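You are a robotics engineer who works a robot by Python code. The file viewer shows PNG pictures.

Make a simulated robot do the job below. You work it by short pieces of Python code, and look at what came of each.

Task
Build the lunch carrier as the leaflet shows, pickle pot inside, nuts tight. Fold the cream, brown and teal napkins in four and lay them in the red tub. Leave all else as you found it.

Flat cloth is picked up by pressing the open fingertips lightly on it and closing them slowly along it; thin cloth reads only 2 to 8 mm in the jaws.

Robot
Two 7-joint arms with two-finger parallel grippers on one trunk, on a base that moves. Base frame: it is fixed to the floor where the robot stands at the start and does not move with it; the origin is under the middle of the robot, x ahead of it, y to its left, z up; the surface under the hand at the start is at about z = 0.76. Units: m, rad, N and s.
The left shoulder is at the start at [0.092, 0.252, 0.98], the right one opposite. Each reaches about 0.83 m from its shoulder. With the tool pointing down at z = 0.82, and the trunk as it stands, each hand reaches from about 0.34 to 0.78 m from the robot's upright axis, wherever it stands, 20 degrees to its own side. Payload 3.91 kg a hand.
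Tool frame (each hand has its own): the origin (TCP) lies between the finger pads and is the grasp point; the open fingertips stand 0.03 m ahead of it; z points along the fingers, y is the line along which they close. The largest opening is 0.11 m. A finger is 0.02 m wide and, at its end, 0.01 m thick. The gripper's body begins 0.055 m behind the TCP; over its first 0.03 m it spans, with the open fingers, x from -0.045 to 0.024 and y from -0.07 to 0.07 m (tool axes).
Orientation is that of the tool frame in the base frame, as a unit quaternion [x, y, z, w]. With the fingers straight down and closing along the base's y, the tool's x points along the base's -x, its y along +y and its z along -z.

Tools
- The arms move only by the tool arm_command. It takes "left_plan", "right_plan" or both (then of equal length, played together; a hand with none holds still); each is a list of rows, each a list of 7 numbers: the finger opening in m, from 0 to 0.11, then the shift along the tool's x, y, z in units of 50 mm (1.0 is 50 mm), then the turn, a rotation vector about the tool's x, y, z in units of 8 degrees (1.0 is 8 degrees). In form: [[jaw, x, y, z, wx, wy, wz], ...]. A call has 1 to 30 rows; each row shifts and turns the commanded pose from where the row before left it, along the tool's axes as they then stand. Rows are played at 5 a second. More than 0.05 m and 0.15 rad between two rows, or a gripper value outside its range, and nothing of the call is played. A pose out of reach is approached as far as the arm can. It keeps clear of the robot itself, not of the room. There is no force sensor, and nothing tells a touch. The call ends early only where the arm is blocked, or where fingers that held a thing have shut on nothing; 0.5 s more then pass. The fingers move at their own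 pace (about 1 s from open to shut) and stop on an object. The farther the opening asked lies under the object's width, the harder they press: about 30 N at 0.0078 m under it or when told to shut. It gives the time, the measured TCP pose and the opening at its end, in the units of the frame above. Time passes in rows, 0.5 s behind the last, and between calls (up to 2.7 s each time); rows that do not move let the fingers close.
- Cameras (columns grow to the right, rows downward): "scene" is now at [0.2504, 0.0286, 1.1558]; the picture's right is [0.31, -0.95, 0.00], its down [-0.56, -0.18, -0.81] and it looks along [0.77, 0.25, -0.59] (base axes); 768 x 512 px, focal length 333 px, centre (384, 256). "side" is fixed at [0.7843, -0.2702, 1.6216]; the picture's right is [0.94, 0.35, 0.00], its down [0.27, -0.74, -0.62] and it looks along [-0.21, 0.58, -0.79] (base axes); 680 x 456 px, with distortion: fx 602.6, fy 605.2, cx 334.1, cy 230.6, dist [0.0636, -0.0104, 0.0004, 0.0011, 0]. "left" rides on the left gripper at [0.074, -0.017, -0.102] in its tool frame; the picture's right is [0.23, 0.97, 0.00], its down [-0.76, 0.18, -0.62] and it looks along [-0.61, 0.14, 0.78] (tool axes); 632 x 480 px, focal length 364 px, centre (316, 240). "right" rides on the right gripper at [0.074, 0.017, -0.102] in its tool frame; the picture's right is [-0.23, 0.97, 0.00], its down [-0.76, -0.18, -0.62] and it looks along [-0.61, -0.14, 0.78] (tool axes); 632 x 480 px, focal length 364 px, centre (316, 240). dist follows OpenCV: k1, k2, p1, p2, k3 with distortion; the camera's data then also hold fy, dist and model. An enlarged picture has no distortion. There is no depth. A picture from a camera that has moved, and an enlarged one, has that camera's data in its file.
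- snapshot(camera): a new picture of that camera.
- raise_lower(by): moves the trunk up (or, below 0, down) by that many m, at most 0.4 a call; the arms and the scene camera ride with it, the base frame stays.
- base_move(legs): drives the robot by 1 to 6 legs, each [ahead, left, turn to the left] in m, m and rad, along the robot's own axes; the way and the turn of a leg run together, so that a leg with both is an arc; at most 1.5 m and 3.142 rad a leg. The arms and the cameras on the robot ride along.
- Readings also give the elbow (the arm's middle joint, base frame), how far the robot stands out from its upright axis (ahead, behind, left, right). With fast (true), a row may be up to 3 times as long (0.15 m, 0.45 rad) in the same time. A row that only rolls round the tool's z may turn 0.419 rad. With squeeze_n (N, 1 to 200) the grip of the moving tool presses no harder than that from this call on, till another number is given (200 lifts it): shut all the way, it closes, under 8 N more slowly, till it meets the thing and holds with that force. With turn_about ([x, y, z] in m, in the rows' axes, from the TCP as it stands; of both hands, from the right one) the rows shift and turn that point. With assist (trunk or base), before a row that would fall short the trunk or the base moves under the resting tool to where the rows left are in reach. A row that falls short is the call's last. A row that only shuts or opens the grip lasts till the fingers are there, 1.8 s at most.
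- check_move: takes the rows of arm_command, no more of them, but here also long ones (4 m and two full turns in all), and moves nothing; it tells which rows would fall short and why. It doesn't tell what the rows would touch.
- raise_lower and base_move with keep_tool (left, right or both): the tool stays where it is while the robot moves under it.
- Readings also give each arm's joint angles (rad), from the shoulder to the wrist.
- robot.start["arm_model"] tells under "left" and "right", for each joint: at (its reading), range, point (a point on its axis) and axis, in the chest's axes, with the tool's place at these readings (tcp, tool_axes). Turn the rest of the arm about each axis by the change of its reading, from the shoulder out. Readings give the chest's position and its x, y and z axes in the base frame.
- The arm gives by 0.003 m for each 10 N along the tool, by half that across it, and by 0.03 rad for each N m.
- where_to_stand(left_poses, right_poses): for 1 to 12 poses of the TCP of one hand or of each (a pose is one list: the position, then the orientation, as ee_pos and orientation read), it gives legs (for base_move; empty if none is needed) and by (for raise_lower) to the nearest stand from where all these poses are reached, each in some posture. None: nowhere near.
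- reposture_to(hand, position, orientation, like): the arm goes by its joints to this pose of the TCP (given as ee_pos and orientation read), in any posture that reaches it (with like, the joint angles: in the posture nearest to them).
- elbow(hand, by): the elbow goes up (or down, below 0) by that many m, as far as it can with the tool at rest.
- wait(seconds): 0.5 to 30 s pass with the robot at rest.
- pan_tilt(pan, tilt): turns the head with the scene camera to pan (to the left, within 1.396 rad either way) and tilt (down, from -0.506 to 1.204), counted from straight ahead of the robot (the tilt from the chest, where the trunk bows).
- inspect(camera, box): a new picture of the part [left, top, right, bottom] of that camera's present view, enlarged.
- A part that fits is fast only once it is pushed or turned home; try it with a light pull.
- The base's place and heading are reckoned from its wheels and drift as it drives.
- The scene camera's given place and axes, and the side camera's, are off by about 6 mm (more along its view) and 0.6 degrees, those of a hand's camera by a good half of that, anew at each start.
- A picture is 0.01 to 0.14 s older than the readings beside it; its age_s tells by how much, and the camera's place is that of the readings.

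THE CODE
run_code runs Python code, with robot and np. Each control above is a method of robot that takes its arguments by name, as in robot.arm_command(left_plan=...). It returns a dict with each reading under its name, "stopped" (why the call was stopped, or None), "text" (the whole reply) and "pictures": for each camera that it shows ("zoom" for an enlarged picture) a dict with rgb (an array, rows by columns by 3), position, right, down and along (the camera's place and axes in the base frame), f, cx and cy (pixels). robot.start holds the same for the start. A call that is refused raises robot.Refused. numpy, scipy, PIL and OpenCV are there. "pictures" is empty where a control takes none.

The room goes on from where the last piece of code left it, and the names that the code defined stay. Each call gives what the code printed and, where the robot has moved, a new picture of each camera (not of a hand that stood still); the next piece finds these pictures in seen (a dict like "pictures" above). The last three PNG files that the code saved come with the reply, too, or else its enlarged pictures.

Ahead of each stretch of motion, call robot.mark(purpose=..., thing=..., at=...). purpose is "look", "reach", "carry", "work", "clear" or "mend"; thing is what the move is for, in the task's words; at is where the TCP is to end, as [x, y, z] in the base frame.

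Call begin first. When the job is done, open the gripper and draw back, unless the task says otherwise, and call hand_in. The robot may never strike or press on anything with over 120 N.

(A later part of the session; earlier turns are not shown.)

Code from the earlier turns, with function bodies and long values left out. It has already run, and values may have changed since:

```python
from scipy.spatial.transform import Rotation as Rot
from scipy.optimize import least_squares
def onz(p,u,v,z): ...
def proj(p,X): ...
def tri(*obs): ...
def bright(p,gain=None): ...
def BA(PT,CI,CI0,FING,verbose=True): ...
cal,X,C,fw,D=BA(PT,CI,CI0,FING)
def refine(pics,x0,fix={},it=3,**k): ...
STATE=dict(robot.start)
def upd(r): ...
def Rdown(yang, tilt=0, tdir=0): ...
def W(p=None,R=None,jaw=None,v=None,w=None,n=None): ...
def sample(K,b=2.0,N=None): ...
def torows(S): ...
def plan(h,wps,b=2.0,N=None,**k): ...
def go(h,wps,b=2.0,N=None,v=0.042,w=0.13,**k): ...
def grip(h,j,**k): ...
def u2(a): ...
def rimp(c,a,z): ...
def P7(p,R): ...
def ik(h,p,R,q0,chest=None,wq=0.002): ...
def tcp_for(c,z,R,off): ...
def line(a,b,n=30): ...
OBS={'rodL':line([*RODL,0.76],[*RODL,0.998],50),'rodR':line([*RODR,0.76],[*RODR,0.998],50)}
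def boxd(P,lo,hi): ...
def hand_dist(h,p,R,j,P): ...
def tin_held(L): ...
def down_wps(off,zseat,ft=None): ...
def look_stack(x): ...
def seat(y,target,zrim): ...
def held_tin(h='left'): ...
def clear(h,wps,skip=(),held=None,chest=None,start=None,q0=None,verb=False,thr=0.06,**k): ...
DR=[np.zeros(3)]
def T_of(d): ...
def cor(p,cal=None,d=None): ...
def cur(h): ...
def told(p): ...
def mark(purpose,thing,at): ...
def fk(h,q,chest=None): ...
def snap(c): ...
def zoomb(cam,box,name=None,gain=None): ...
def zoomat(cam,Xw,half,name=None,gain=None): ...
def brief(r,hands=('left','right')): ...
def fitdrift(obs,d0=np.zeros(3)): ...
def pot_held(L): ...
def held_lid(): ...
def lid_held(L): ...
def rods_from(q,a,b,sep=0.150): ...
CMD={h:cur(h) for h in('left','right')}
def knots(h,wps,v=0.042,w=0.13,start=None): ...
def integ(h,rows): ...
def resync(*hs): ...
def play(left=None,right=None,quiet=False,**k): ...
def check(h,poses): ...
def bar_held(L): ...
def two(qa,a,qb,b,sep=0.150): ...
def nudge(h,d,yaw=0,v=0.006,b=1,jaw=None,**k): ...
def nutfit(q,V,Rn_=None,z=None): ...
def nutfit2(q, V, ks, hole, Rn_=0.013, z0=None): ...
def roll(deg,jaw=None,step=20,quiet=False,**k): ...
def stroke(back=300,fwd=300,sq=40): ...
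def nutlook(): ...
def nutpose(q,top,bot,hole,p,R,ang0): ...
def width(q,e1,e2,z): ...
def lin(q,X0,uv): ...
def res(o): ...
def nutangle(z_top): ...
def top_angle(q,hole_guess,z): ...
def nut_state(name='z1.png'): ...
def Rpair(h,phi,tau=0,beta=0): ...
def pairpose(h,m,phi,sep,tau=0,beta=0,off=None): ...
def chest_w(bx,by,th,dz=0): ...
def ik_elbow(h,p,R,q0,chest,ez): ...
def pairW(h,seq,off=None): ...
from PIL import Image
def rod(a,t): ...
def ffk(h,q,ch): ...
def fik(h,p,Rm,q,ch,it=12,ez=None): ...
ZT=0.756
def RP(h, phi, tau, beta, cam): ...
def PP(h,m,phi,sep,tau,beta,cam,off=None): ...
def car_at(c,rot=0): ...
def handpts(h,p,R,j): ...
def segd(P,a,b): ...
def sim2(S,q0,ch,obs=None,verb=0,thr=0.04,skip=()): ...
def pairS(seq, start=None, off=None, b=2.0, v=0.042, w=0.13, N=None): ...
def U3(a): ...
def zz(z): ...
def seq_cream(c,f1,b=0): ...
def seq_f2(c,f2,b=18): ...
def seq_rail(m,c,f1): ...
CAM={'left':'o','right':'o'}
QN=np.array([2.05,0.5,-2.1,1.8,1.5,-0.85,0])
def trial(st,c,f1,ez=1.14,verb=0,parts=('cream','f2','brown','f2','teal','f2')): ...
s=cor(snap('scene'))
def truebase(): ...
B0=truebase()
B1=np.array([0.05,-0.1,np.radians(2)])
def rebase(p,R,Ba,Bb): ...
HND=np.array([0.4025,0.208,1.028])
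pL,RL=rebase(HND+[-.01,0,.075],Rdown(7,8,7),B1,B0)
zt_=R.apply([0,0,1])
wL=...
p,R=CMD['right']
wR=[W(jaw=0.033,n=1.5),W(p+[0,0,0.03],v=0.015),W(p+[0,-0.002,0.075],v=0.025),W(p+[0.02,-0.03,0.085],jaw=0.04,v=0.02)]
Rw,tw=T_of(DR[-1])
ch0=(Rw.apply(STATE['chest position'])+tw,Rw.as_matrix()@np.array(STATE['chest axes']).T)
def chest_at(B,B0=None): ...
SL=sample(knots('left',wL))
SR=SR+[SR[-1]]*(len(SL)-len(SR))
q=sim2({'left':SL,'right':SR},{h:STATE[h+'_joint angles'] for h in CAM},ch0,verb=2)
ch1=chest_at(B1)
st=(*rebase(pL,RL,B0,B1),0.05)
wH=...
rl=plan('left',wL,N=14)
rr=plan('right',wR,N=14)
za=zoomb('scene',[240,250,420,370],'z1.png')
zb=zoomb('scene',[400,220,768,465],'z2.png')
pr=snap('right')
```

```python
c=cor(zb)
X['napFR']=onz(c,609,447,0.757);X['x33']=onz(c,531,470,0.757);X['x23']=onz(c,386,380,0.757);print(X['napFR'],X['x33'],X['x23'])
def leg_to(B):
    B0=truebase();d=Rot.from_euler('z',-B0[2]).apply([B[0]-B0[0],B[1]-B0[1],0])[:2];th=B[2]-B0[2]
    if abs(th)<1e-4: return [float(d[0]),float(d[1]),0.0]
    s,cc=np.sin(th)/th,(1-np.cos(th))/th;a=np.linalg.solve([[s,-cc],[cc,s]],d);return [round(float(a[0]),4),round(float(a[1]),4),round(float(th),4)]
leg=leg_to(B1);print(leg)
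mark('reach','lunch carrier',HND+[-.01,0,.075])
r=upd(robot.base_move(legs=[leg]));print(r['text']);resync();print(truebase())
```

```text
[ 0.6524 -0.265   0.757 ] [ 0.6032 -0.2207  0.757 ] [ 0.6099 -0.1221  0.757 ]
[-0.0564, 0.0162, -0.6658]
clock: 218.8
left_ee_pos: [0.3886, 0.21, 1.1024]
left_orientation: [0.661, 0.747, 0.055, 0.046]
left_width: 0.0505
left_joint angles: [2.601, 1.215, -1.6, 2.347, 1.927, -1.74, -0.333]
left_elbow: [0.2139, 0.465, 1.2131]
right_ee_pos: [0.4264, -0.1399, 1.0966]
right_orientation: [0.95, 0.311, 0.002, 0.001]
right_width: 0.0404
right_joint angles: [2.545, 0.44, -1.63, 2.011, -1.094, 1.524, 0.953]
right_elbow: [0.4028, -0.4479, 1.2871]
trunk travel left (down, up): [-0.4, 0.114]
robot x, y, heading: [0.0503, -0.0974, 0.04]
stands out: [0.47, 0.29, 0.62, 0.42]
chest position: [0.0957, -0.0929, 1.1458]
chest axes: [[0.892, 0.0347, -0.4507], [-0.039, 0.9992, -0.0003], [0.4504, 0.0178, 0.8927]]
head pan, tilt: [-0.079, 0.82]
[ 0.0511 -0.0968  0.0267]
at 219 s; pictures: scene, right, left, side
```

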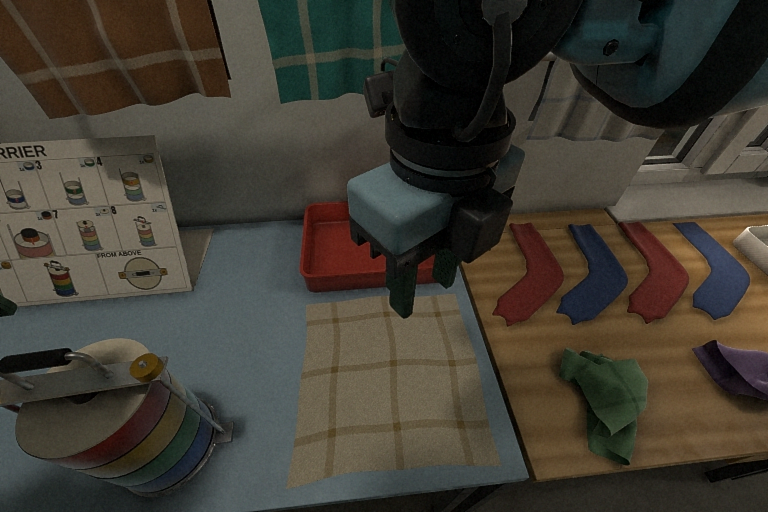

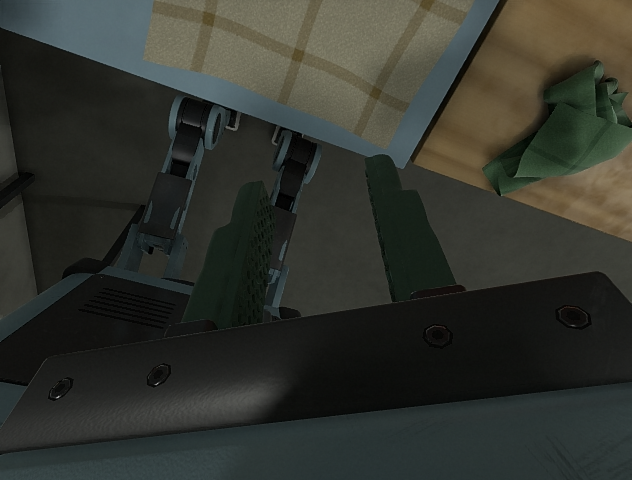

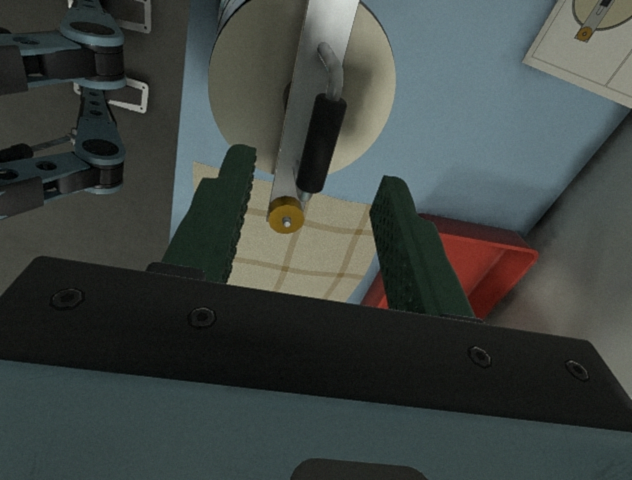

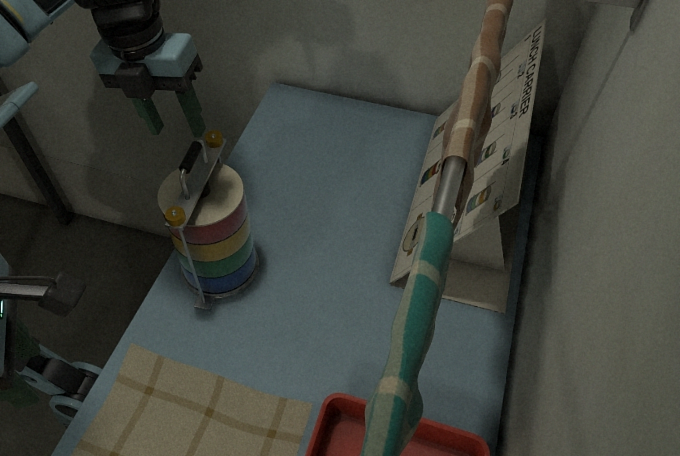

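```python
z1=zoomb('scene',[235,280,565,500],'z1.png');z2=zoomb('scene',[0,290,240,450],'z2.png')
for k in ['x11','x12','x13','x21','x22','x23','x33','napFL','napNL','napFR']: print(k,np.round(proj(cor(z1),X[k])[0],1))
print(np.round(proj(cor(z2),HND),1),np.round(proj(cor(z2),X['rodRt']),1))
pl=snap('left');print(np.round(proj(cor(pl),HND),1),np.round(proj(cor(pl),X['rodRt']),1),pl.get('ep'))
```

```text
x11 [221.5 355.7]
x12 [226.8 208.6]
x13 [227.8  94.9]
x21 [371.9 337.4]
x22 [361.9 191.1]
x23 [345.5  79.4]
x33 [463.4  79.3]
napFL [158.4  60.3]
napNL [116.4 486.4]
napFR [503.6  29.4]
[[ 90.1 233.5]] [[441.7 235.3]]
[[315.2 133.1]] [[286.2 217.2]] 1
at 219 s; pictures: z1.png, z2.png
```

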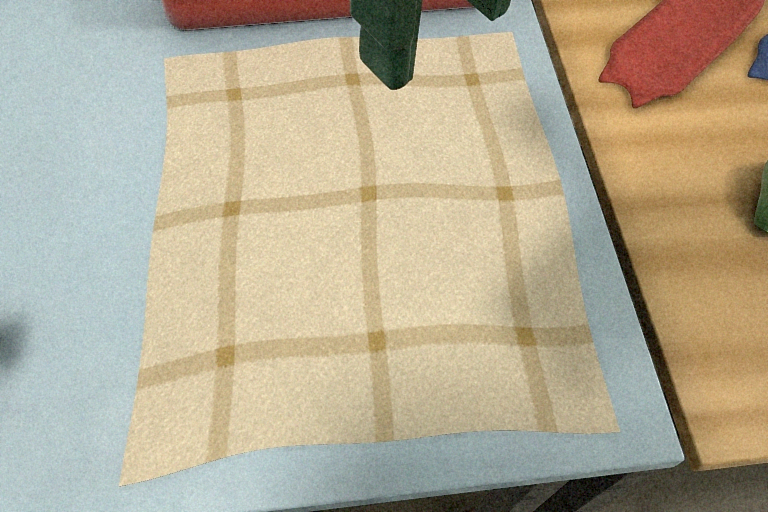

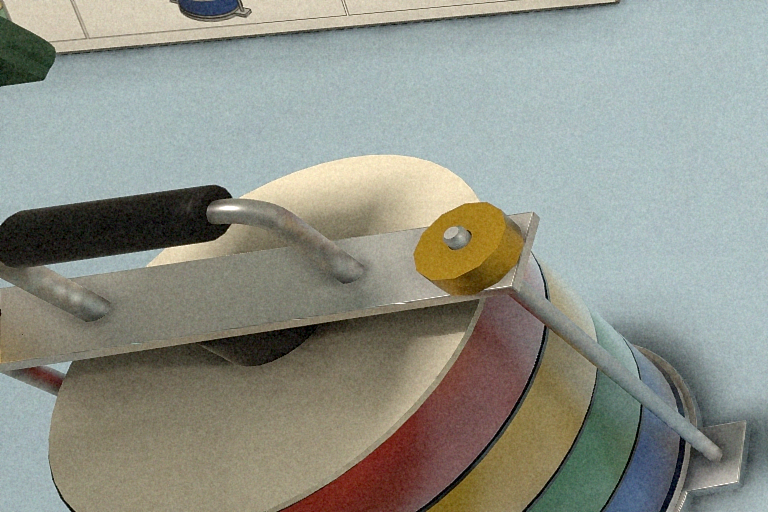

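```python
ob=[(z1,X['x11'],226,356),(z1,X['x12'],232,208),(z1,X['x13'],234,94),(z1,X['x21'],377,341),(z1,X['x22'],368,193),(z1,X['x23'],352,79),(z1,X['x33'],472,79),(z1,X['napFL'],164,58),(z1,X['napNL'],120,485),(z1,X['napFR'],513,32),(z2,X['rodRt'],451,234)]
d,res=fitdrift(ob,DR[-1]);print(d,DR[-1],res)
DR.append(d);z1['ep']=z2['ep']=pl['ep']=len(DR)-1;resync();print(truebase())
c=cor(z1)
for nm,uv in dict(FL=(164,58),FR=(513,32),NR=(621,432),NL=(120,485),Lm=(152,230),Rm=(563,195),Nm=(385,441),Fm=(347,37),tabNR=(685,461)).items(): print(nm,np.round(onz(c,*uv,0.757),4))
hc=tri((cor(z2),116,225),(cor(pl),320,140));print(hc)
print(np.round(proj(cor(pl),HND),1),np.round(proj(cor(z2),HND),1),CMD['left'][0])
```

```text
[ 0.0021 -0.0004 -0.0016] [ 0.0021  0.0013 -0.0133] [[0.1, -0.1], [0.4, 0.5], [0.3, 0.7], [-0.2, -1.2], [-0.2, -0.3], [0.1, 1.2], [-1.5, 2.2], [1.1, 1.3], [0.2, 0.2], [-1.8, -0.2], [1.3, -1.7]]
[ 0.0522 -0.0979  0.0384]
FL [0.6419 0.0378 0.757 ]
FR [ 0.6521 -0.2667  0.757 ]
NR [ 0.3471 -0.2716  0.757 ]
NL [0.3369 0.0314 0.757 ]
Lm [0.4906 0.0305 0.757 ]
Rm [ 0.5002 -0.2736  0.757 ]
Nm [ 0.3504 -0.1268  0.757 ]
Fm [ 0.655  -0.1203  0.757 ]
tabNR [ 0.3302 -0.3055  0.757 ]
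(array([0.4038, 0.2076, 1.026 ]), [0.0004, 0.0004])
[[317.8 139.8]] [[107.2 224.5]] [0.391  0.209  1.1024]
at 219 s; pictures: none, as the robot has not moved
```

```python
HND=np.array([0.4035,0.2078,1.027]);G=HND+[0,0,0.005]
mark('reach','lunch carrier',G)
r=go('left',[W(G+[-0.003,0,0.03],Rdown(7),0.05,v=0.025),W(G,v=0.015)],squeeze_n=60)
r=grip('left',0.0)
```

```text
t=220.4 stopped=None
 left p=[0.4028 0.2067 1.0319] yang=6.8 z=[ 0.006  0.    -1.   ] w=0.0505
   q=[2.417, 1.201, -1.682, 2.32, 1.831, -1.655, -0.368] elbow=[0.231, 0.4641, 1.1879]
   meas-cmd mm [-0.7 -1.1 -0.1] rot [ 0.    -0.006 -0.003]
t=221.1 stopped=None
 left p=[0.4043 0.2073 1.0317] yang=6.8 z=[-0.004  0.001 -1.   ] w=0.0151
   q=[2.416, 1.197, -1.684, 2.311, 1.834, -1.656, -0.372] elbow=[0.2321, 0.4628, 1.1889]
   meas-cmd mm [ 0.8 -0.5 -0.3] rot [ 0.001  0.004 -0.003]
at 221 s; pictures: scene, left, side
```

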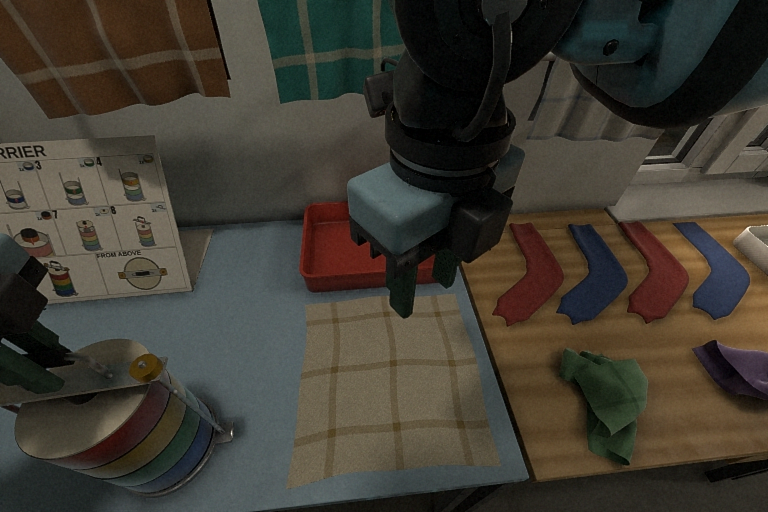

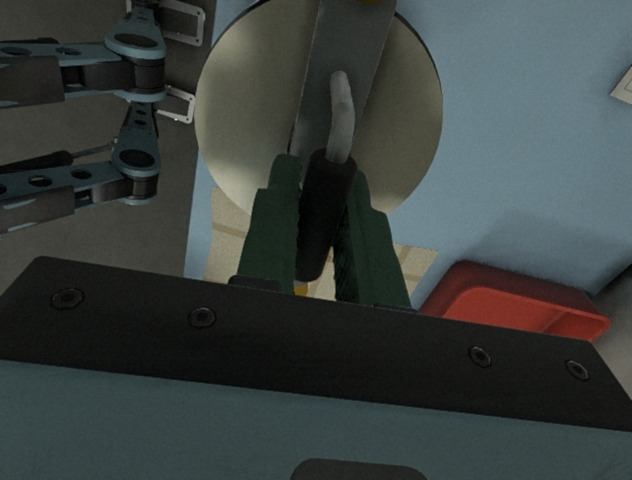

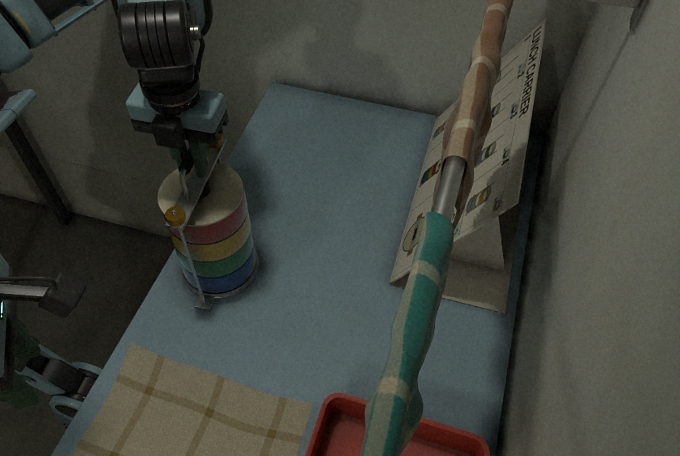

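```python
T=np.array([0.535,0.56,G[2]])
wp=[W(G+[0,0,0.012],v=0.006),W(G+[0.003,0.01,0.03],v=0.012),W(G+[0.02,0.05,0.035],v=0.02),W(T+[-0.015,-0.04,0.035],v=0.032),W(T+[0,0,0.025],v=0.016),W(T+[0,0,0.010],v=0.008)]
check('left',[(T+[0,0,0.035],Rdown(7)),(T,Rdown(7))])
sim2({'left':sample(knots('left',wp))},{'left':STATE['left_joint angles']},chest_at(truebase()),skip=('carrier',),thr=.1)
mark('carry','lunch carrier',T)
r=go('left',wp,b=3)
```

```text
every row is in reach
21 rows {'lmarg': (0.175, 12, 'j6'), 'l:wallL': (0.066, 21, 'cam')}
t=226.5 stopped=None
 left p=[0.5353 0.5593 1.0426] yang=6.8 z=[-0.004 -0.002 -1.   ] w=0.0151
   q=[2.365, 1.164, -1.747, 0.97, 1.607, -1.745, -1.689] elbow=[0.245, 0.459, 1.1799]
   meas-cmd mm [ 0.3 -0.7  0.6] rot [-0.002  0.004 -0.003]
at 227 s; pictures: scene, left, side
```

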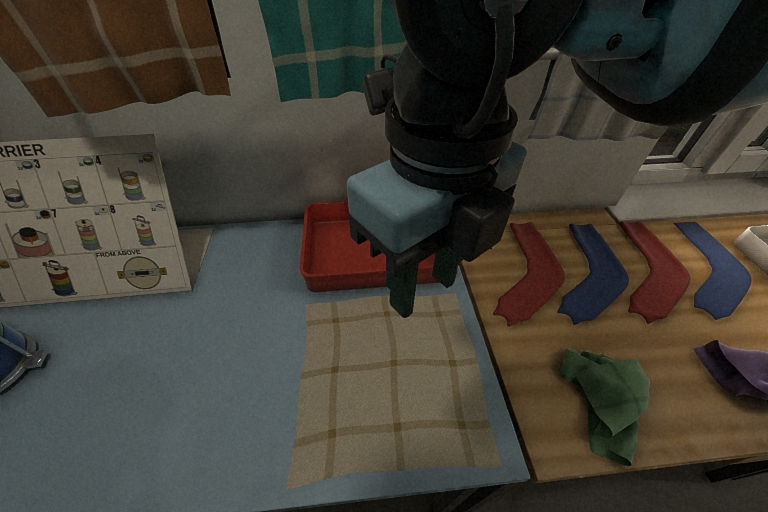

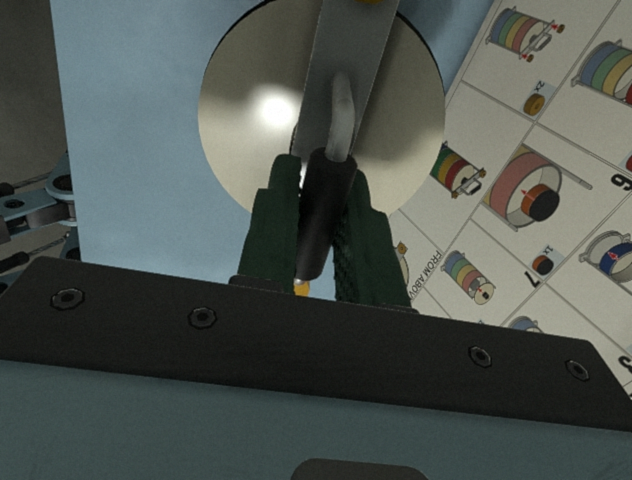

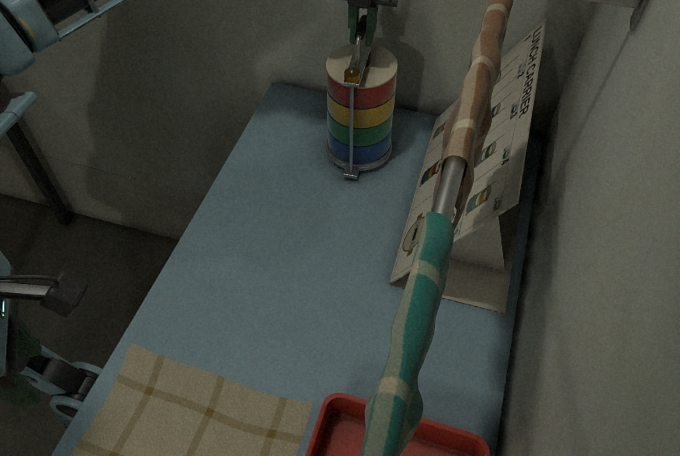

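```python
z1=zoomb('scene',[0,320,120,400],'z1.png');z2=zoomb('side',[300,115,420,195],'z2.png')
off=np.array([T[0]-G[0],T[1]-G[1],0])
for k in('earRF','earRN'):
    for dz in(0,0.01): print(k,dz,np.round(proj(cor(z1),X[k]+off+[0,0,dz])[0],1),np.round(proj(cor(z2),X[k]+off+[0,0,dz])[0],1))
```

```text
earRF 0 [310.1 213.8] [318.1 364.5]
earRF 0.01 [283.  196.5] [319.  344.4]
earRN 0 [264.  304.3] [243.2 353.3]
earRN 0.01 [235.4 287.6] [243.6 333.3]
at 227 s; pictures: z1.png, z2.png
```

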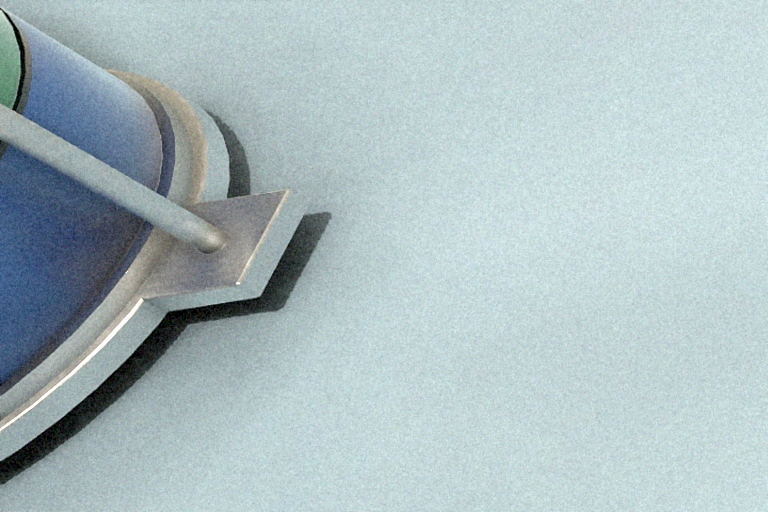

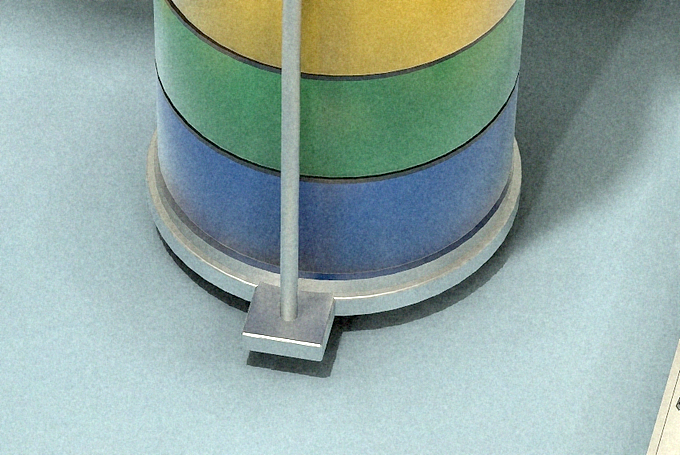

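```python
r=go('left',[W(T+[0,0,0.0],v=0.004)],b=1)
mark('clear','lunch carrier',T+[-0.03,-0.07,0.07])
r=go('left',[W(jaw=0.045,n=2.5),W(T+[0,0,0.05],v=0.022),W(T+[-0.03,-0.07,0.07],v=0.035)],b=1.5)
OBS['carrier']=car_at((T[0]-0.0005,T[1]+0.0012))
```

```text
t=227.6 stopped=None
 left p=[0.5352 0.5586 1.0351] yang=6.7 z=[-0.003 -0.    -1.   ] w=0.0151
   q=[2.347, 1.171, -1.745, 0.984, 1.607, -1.728, -1.684] elbow=[0.2439, 0.46, 1.1769]
   meas-cmd mm [ 0.2 -1.4  3.1] rot [-0.     0.003 -0.005]
t=230.9 stopped=None
 left p=[0.505  0.4904 1.1018] yang=7.0 z=[-0.001 -0.001 -1.   ] w=0.0445
   q=[2.491, 1.257, -1.695, 1.325, 1.634, -1.901, -1.415] elbow=[0.2109, 0.4711, 1.191]
   meas-cmd mm [ 0.   0.4 -0.2] rot [-0.001  0.001  0.001]
at 231 s; pictures: scene, left, side
```

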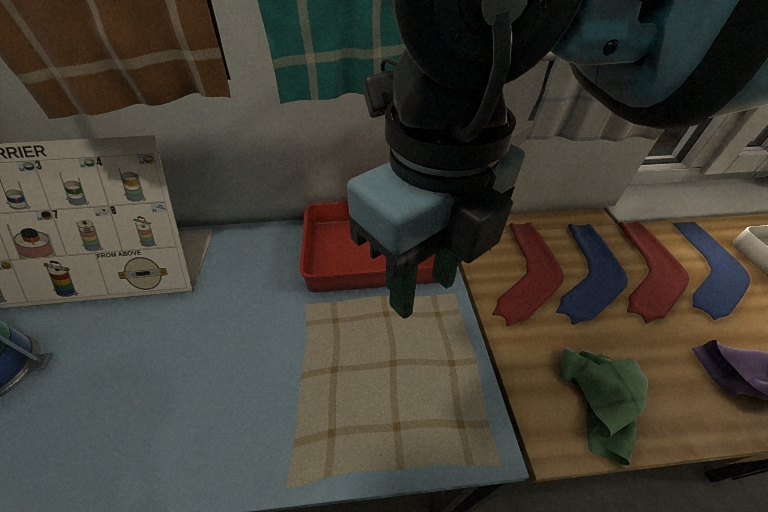

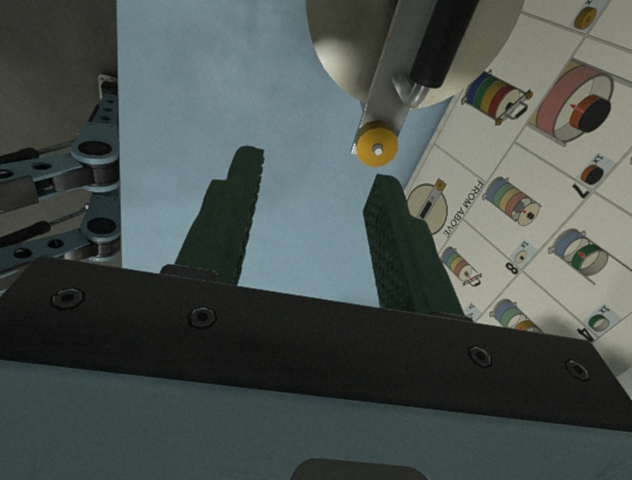

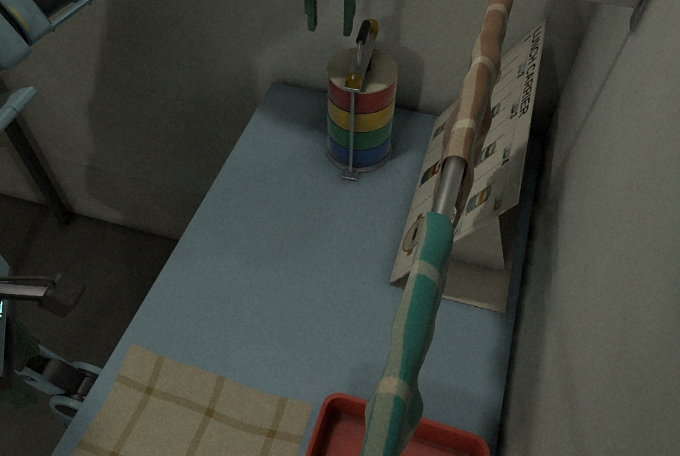

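```python
c=cor(z1 if False else zoomb('scene',[235,280,565,500],'z1.png'))
ch=chest_at(truebase())
pR=np.array([0.50,-0.238,0.90]);RR=Rdown(181.8)
qt=fik('right',pR,RR.as_matrix(),QN,ch,80,1.13)[0];print(np.round(qt,2))
q0=np.array(STATE['right_joint angles']);a0=ffk('right',q0,ch)[0]
for t in np.linspace(0,1,11):
    a,B,P,_=ffk('right',q0+(qt-q0)*t,ch)
    print(np.round(a,3),round(float(segd(a[None],a0,pR)[0]),3),{k:round(float(hand_dist('right',a,Rot.from_matrix(B),.04,OBS[k])[0]),3) for k in('hang','tub')})
```

```text
[ 2.03  0.71 -1.71  2.02  1.5  -1.45 -0.25]
[ 0.428 -0.142  1.097] 0.0 {'hang': 0.225, 'tub': 0.318}
[ 0.386 -0.093  1.097] 0.064 {'hang': 0.236, 'tub': 0.344}
[ 0.367 -0.048  1.125] 0.115 {'hang': 0.237, 'tub': 0.362}
[ 0.381 -0.013  1.162] 0.152 {'hang': 0.223, 'tub': 0.36}
[0.428 0.004 1.188] 0.173 {'hang': 0.198, 'tub': 0.341}
[0.494 0.001 1.186] 0.181 {'hang': 0.173, 'tub': 0.309}
[ 0.557 -0.023  1.15 ] 0.184 {'hang': 0.158, 'tub': 0.269}
[ 0.597 -0.065  1.084] 0.183 {'hang': 0.112, 'tub': 0.222}
[ 0.6   -0.12   1.007] 0.153 {'hang': 0.129, 'tub': 0.153}
[ 0.563 -0.18   0.94 ] 0.087 {'hang': 0.167, 'tub': 0.112}
[ 0.5   -0.238  0.9  ] 0.0 {'hang': 0.207, 'tub': 0.142}
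at 231 s; pictures: z1.png
```

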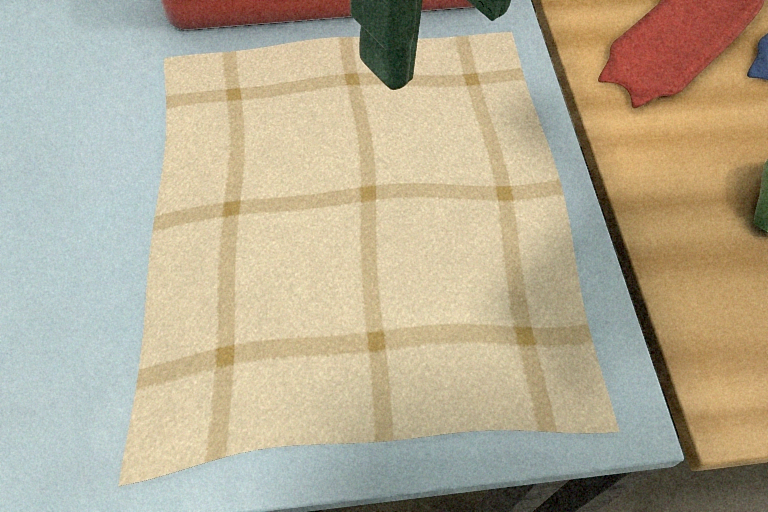

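```python
zc=zoomb('scene',[235,280,565,500]);c=cor(zc)
near=np.array([onz(c,*uv,0.757) for uv in[(120,485),(212,460),(290,446),(385,441),(470,431),(548,432),(621,432)]])
far=np.array([onz(c,*uv,0.757) for uv in[(164,58),(232,52),(347,37),(465,35),(513,32)]])
print(np.round(near,4),np.round(far,4))
Rw,tw=T_of(DR[-1])
mark('reach','cream napkin',pR)
try:
    r=upd(robot.reposture_to(hand='right',position=[float(x) for x in told(pR)],orientation=[float(x) for x in (Rw.inv()*RR).as_quat()],like=[float(x) for x in qt]))
    print(r['text']);CMD['right']=(pR,RR)
    print(np.round((cur('right')[0]-pR)*1000,1),(cur('right')[1]*RR.inv()).as_rotvec())
except robot.Refused as e: print('refused',e)
```

```text
[[ 0.3368  0.031   0.757 ]
 [ 0.3463 -0.0224  0.757 ]
 [ 0.3509 -0.0693  0.757 ]
 [ 0.3503 -0.1271  0.757 ]
 [ 0.3526 -0.1797  0.757 ]
 [ 0.3494 -0.2273  0.757 ]
 [ 0.3469 -0.272   0.757 ]] [[ 0.6418  0.0374  0.757 ]
 [ 0.6447 -0.0207  0.757 ]
 [ 0.6549 -0.1208  0.757 ]
 [ 0.651  -0.2244  0.757 ]
 [ 0.6518 -0.2672  0.757 ]]
clock: 235.9
left_ee_pos: [0.5024, 0.4913, 1.1021]
left_orientation: [0.662, 0.75, -0.001, 0.001]
left_width: 0.0445
left_joint angles: [2.489, 1.255, -1.695, 1.325, 1.634, -1.901, -1.414]
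left_elbow: [0.2109, 0.4711, 1.191]
right_ee_pos: [0.4977, -0.2369, 0.9004]
right_orientation: [0.719, -0.695, 0.002, -0.001]
right_width: 0.0404
right_joint angles: [2.035, 0.707, -1.716, 2.018, 1.503, -1.44, -0.25]
right_elbow: [0.4029, -0.5269, 1.1322]
trunk travel left (down, up): [-0.4, 0.114]
robot x, y, heading: [0.0503, -0.0975, 0.04]
stands out: [0.53, 0.29, 0.67, 0.51]
chest position: [0.0952, -0.0934, 1.1462]
chest axes: [[0.8924, 0.0346, -0.4499], [-0.0387, 0.9992, 0.0], [0.4496, 0.0174, 0.8931]]
head pan, tilt: [-0.079, 0.82]
[-0.6 -0.1  0.4] [-0.0014 -0.0043  0.001 ]
at 236 s; pictures: scene, right, side, 479_zoom.png
```

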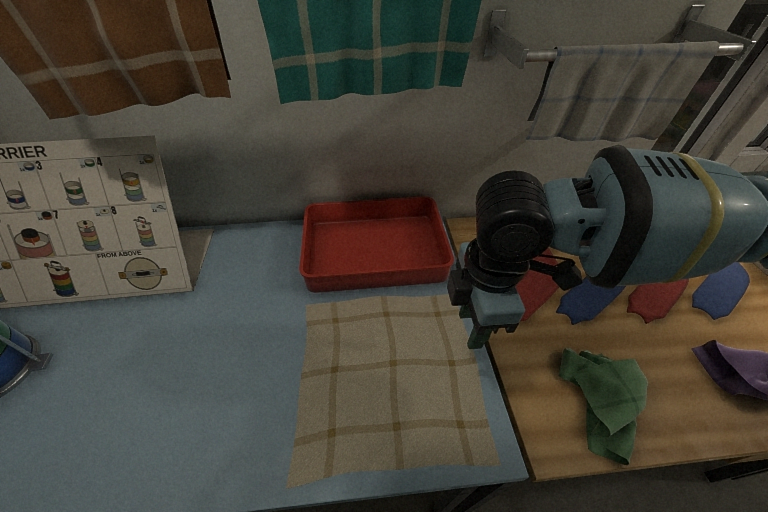

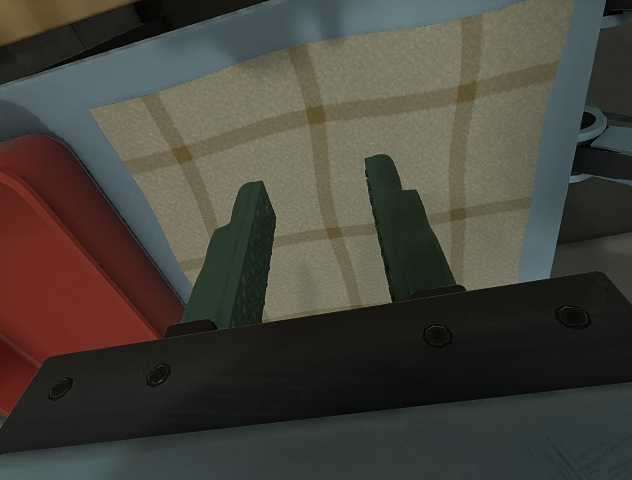

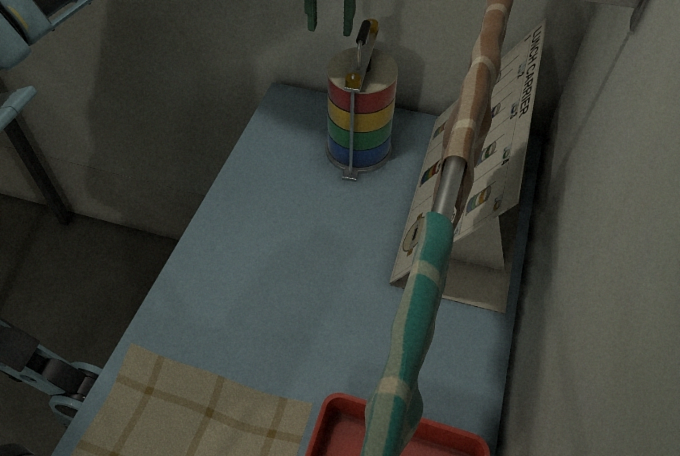

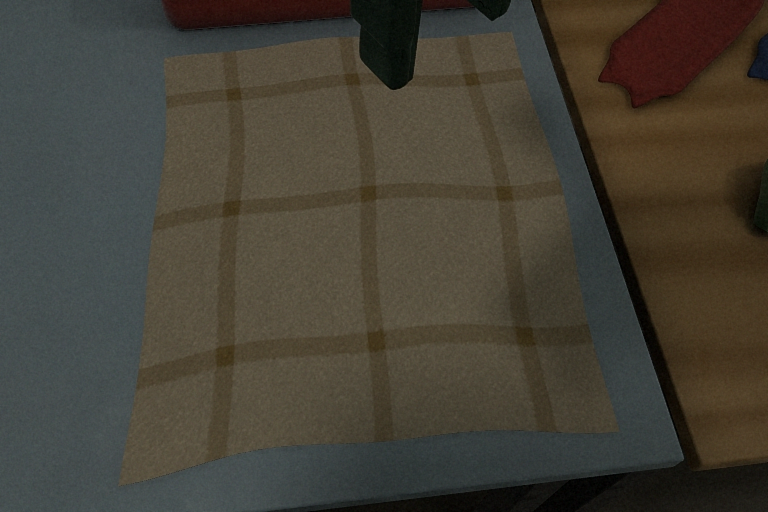

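```python
PL=np.array([0.493,-0.0025,ZT]);PRt=np.array([0.500,-0.2405,ZT]);ph=91.7
RLc=RP('left',ph,0,0,'o');RRc=RP('right',ph,0,0,'o')
wL=[W([0.49,0.38,1.09]),W(PL+[0,0.03,0.10],RLc,0.046),W(PL+[0,0,0.065],v=0.03),W(PL+[0,0,0.046],v=0.014)]
SL=sample(knots('left',wL));n=len(SL)-1
wR=[W(n=n-10),W(PRt+[0,0,0.065],RRc,0.046,v=0.016),W(PRt+[0,0,0.042],v=0.01)]
SR=sample(knots('right',wR),N=n)
def Q(): return {h:np.array(STATE[h+'_joint angles']) for h in CAM}
def CH(): return chest_at(truebase())
q=sim2({'left':SL,'right':SR},Q(),CH(),verb=6)
mark('reach','cream napkin',PL+[0,0,0.046])
r=play(left=torows(SL),right=torows(SR))
```

```text
0 l [0.51 0.49 1.1 ] q[ 2.5  1.3 -1.7  1.3  1.6 -1.9 -1.4] el[0.21 0.47 1.19] r [ 0.5  -0.24  0.9 ] q[ 2.   0.7 -1.7  2.   1.5 -1.4 -0.3] el[ 0.4  -0.53  1.13]
6 l [0.49 0.3  1.04] q[ 2.4  1.2 -1.7  1.9  1.7 -1.7 -0.8] el[0.23 0.46 1.18] r [ 0.5  -0.24  0.9 ] q[ 2.   0.7 -1.7  2.   1.5 -1.4 -0.3] el[ 0.4  -0.53  1.13]
12 l [0.49 0.1  0.9 ] q[ 2.1  0.7 -1.8  2.   1.6 -1.4 -0.3] el[0.36 0.37 1.15] r [ 0.5  -0.24  0.86] q[ 2.   0.7 -1.8  2.   1.4 -1.4 -0.3] el[ 0.4  -0.53  1.11]
18 l [ 0.49 -0.    0.8 ] q[ 1.9  0.4 -1.9  1.8  1.4 -1.2 -0.1] el[0.42 0.28 1.1 ] r [ 0.5  -0.24  0.8 ] q[ 1.9  0.7 -1.8  1.9  1.3 -1.3 -0.3] el[ 0.4  -0.52  1.08]
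18 rows {'lmarg': (0.108, 0, 'j6')}
t=240.0 stopped=None
 left p=[ 0.4923 -0.0026  0.8017] yang=1.9 z=[ 0.001 -0.001 -1.   ] w=0.0445
   q=[1.943, 0.412, -1.901, 1.81, 1.389, -1.236, -0.134] elbow=[0.4129, 0.2779, 1.0969]
 right p=[ 0.4999 -0.2401  0.7976] yang=-178.0 z=[ 0.001 -0.001 -1.   ] w=0.0464
   q=[1.861, 0.668, -1.817, 1.918, 1.307, -1.29, -0.264] elbow=[0.4028, -0.517, 1.081]
   meas-cmd mm [-0.7 -0.1 -0.3] rot [-0.001 -0.001  0.003]
   meas-cmd mm [-0.1  0.4 -0.4] rot [-0.001 -0.001  0.006]
at 240 s; pictures: scene, right, left, side
```

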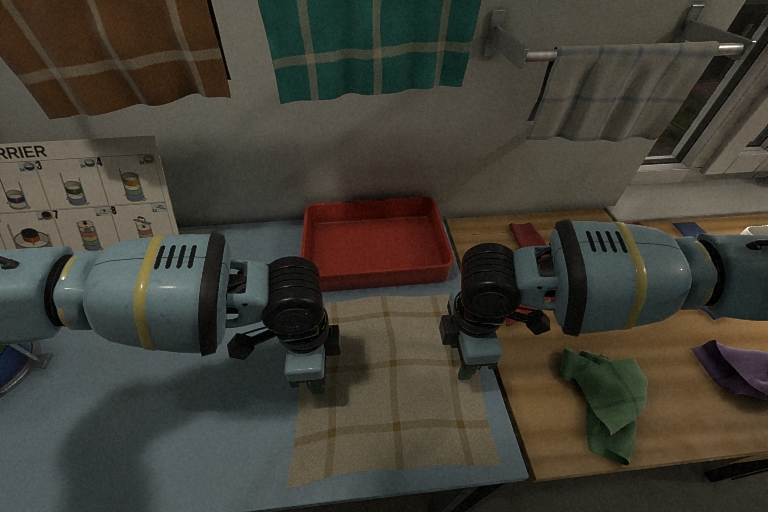

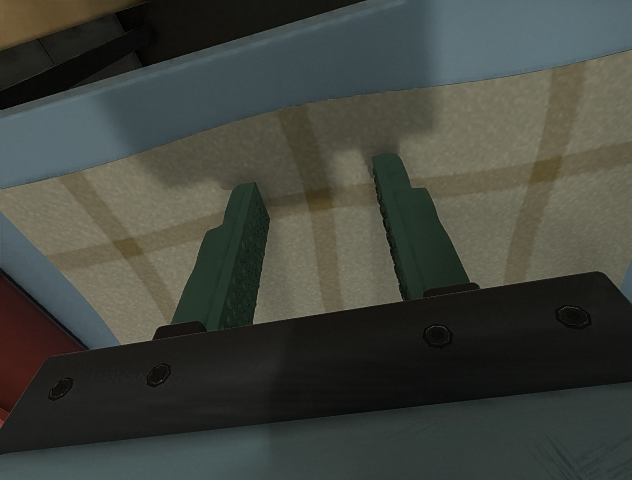

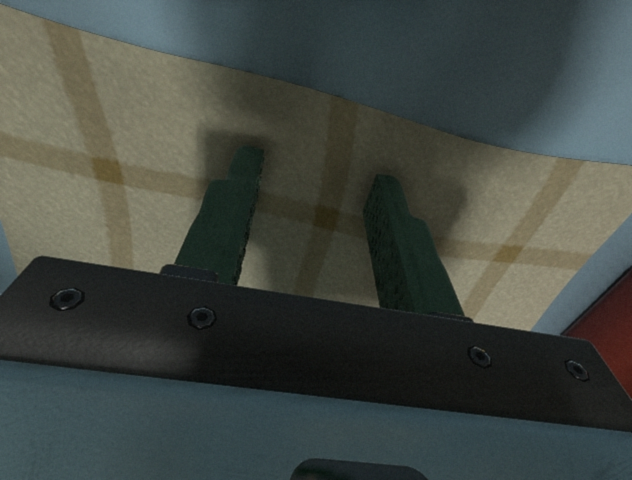

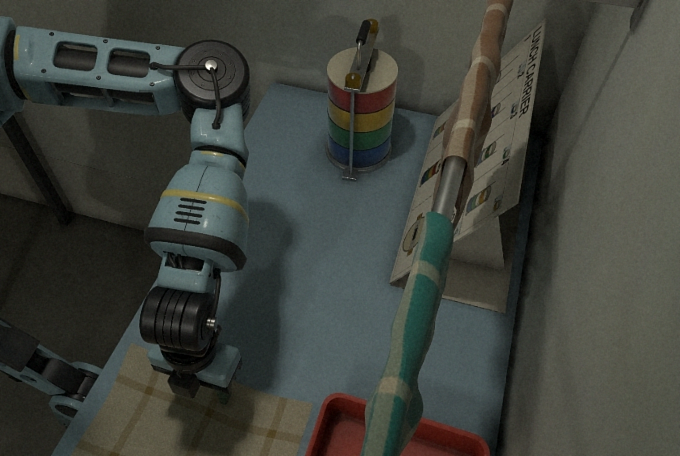

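```python
c=cor(zc);ZC=0.7575
XS={k:onz(c,*uv,ZC) for k,uv in dict(x11=(226,356),x12=(232,208),x13=(234,94),x21=(377,341),x22=(368,193),x23=(352,79),x31=(525,336),x32=(505,193),x33=(472,79)).items()}
pl=snap('left');pr=snap('right')
def fitoff(p,obs):
    q=cor(p)
    def res(d): return np.concatenate([proj(q,Xw-d)[0]-[u,v] for Xw,u,v in obs])
    s=least_squares(res,np.zeros(3),x_scale=.001);return np.round(s.x*1000,1),np.round(s.fun,1)
print('left true-told',fitoff(pl,[(XS['x11'],108,171),(XS['x12'],325,219),(XS['x13'],507,254)]))
print('right true-told',fitoff(pr,[(XS['x31'],545,171),(XS['x32'],320,202),(XS['x33'],126,249)]))
zoomb('left',[170,90,470,318],'z1.png');zoomb('right',[170,90,470,318],'z2.png');zoomb('scene',[270,340,370,407],'z3.png');
```

```text
left true-told (array([-0. ,  2.8, -0.5]), array([-0.4,  1.4,  0.5, -0.7,  0. , -1. ]))
right true-told (array([ 2.6, -2.6,  1.1]), array([ 0.5,  2.8, -0.5, -1.5, -0.1, -1.5]))
at 240 s; pictures: z1.png, z2.png, z3.png
```

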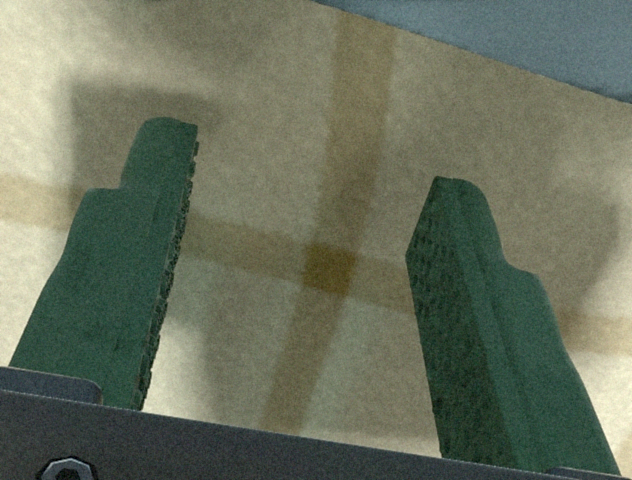

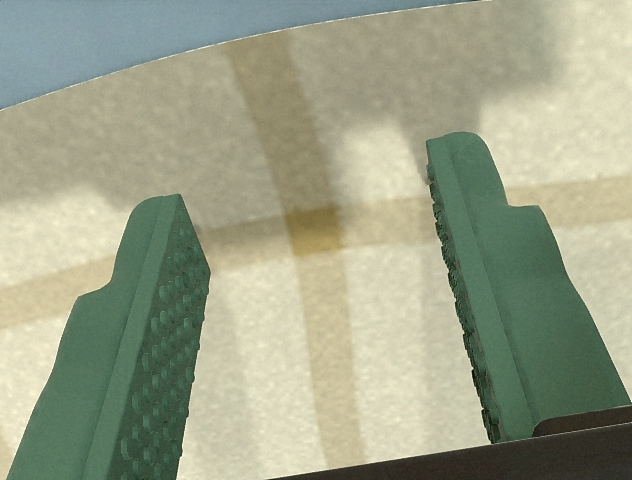

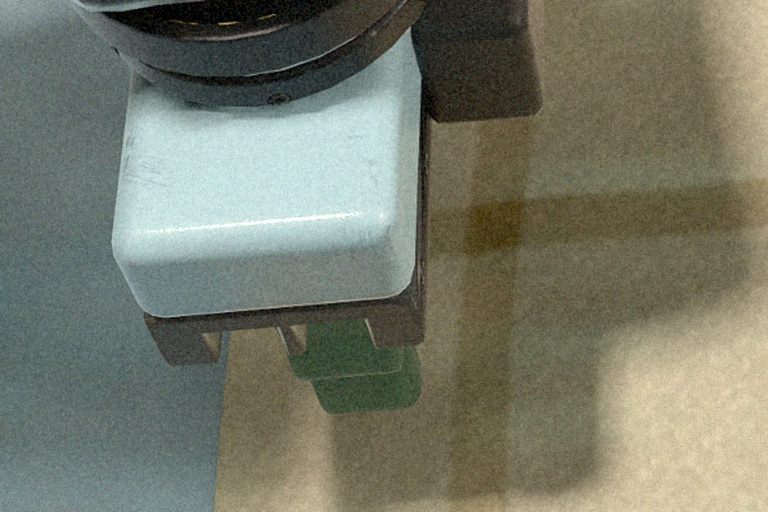

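```python
tL=np.array([0.493,-0.004,0.7855]);tR=np.array([0.4975,-0.239,0.784])
mark('reach','cream napkin',tL)
r=play(left=plan('left',[W(tL+[0,0,0.005],v=0.006),W(tL,v=0.003)],b=1,N=5),right=plan('right',[W(tR+[0,0,0.005],v=0.006),W(tR,v=0.003)],b=1,N=5))
zoomb('left',[170,90,470,318],'z1.png');zoomb('right',[170,90,470,318],'z2.png');
```

```text
t=241.5 stopped=None
 left p=[ 0.4926 -0.0042  0.7922] yang=1.9 z=[ 0.006  0.    -1.   ] w=0.0445
   q=[1.922, 0.401, -1.906, 1.791, 1.368, -1.225, -0.133] elbow=[0.413, 0.275, 1.091]
 right p=[ 0.4977 -0.2384  0.7879] yang=-178.6 z=[ 0.001 -0.001 -1.   ] w=0.0451
   q=[1.838, 0.66, -1.822, 1.906, 1.288, -1.278, -0.251] elbow=[0.4028, -0.5151, 1.0741]
   meas-cmd mm [-0.4 -0.2  6.7] rot [ 0.    -0.006  0.003]
   meas-cmd mm [0.2 0.6 3.9] rot [-0.001 -0.001 -0.006]
at 242 s; pictures: scene, right, left, side, z1.png, z2.png
```

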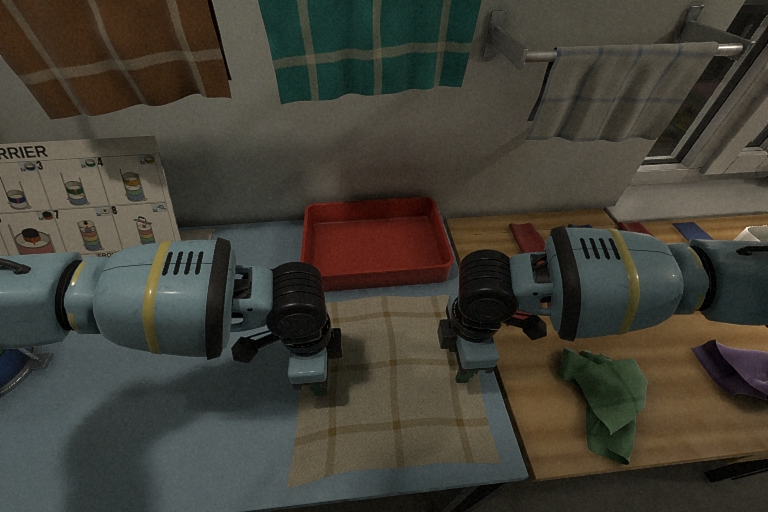

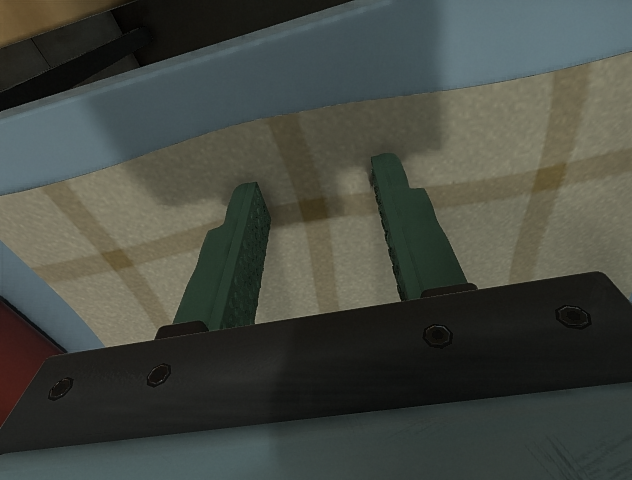

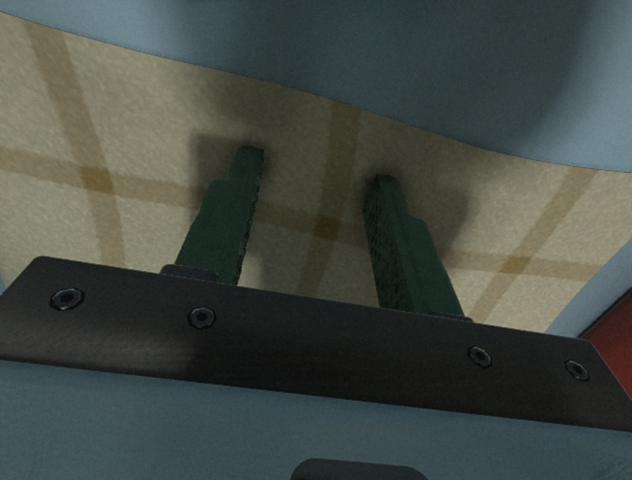

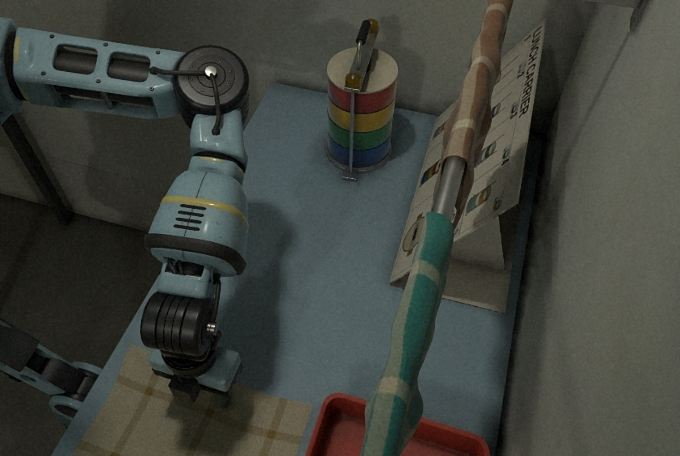

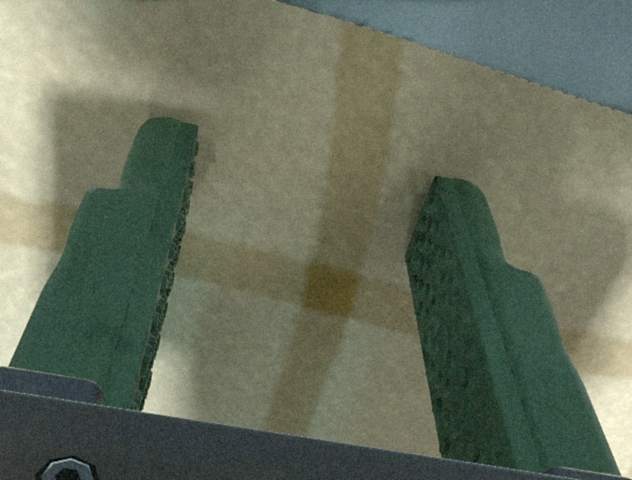

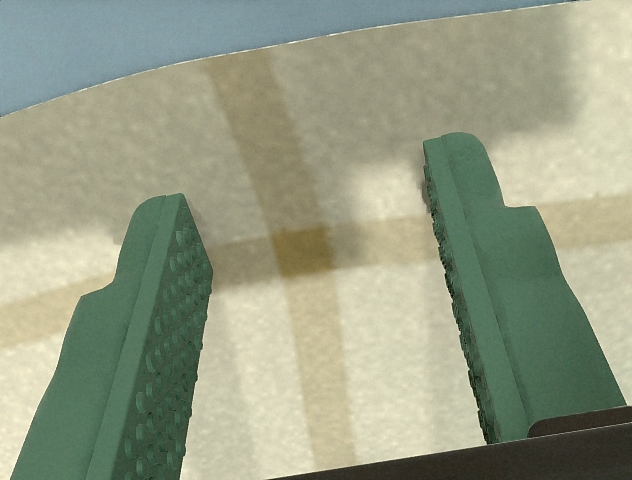

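```python
ZL,ZR=0.7925,0.7882   # told TCP height at first touch on one layer
def pinch_rows(h,dz,j0,step=0.005):
    p,R=CMD[h];d=R.inv().apply([0,0,dz])/0.05
    rows=[[j0,*map(float,d),0,0,0]] if abs(dz)>1e-5 else []
    j=j0
    while j-step>0.0125: j-=step;rows.append([round(j,4),0,0,0,0,0,0])
    return rows+[[0.0,0,0,0,0,0,0]]
mark('work','cream napkin',[0.493,-0.004,ZL])
r=play(left=pinch_rows('left',ZL-0.0016-CMD['left'][0][2],0.045),right=pinch_rows('right',ZR-0.0016-CMD['right'][0][2],0.045),squeeze_n=200)
zoomb('left',[170,90,470,318],'z1.png');zoomb('right',[170,90,470,318],'z2.png');zoomb('scene',[235,280,565,500],'z3.png');
```

```text
t=245.0 stopped=None
 left p=[ 0.4919 -0.0045  0.7922] yang=1.9 z=[ 0.004  0.001 -1.   ] w=0.0019
   q=[1.922, 0.401, -1.904, 1.792, 1.37, -1.23, -0.129] elbow=[0.413, 0.275, 1.091]
 right p=[ 0.4968 -0.2382  0.7877] yang=-178.5 z=[ 0.004 -0.004 -1.   ] w=0.0019
   q=[1.838, 0.661, -1.822, 1.913, 1.283, -1.281, -0.246] elbow=[0.4028, -0.5151, 1.0741]
   meas-cmd mm [-1.1 -0.5  1.3] rot [ 0.001 -0.004  0.003]
   meas-cmd mm [-0.7  0.8  1.1] rot [-0.004 -0.004 -0.003]
at 245 s; pictures: scene, right, left, side, z1.png, z2.png, z3.png
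```

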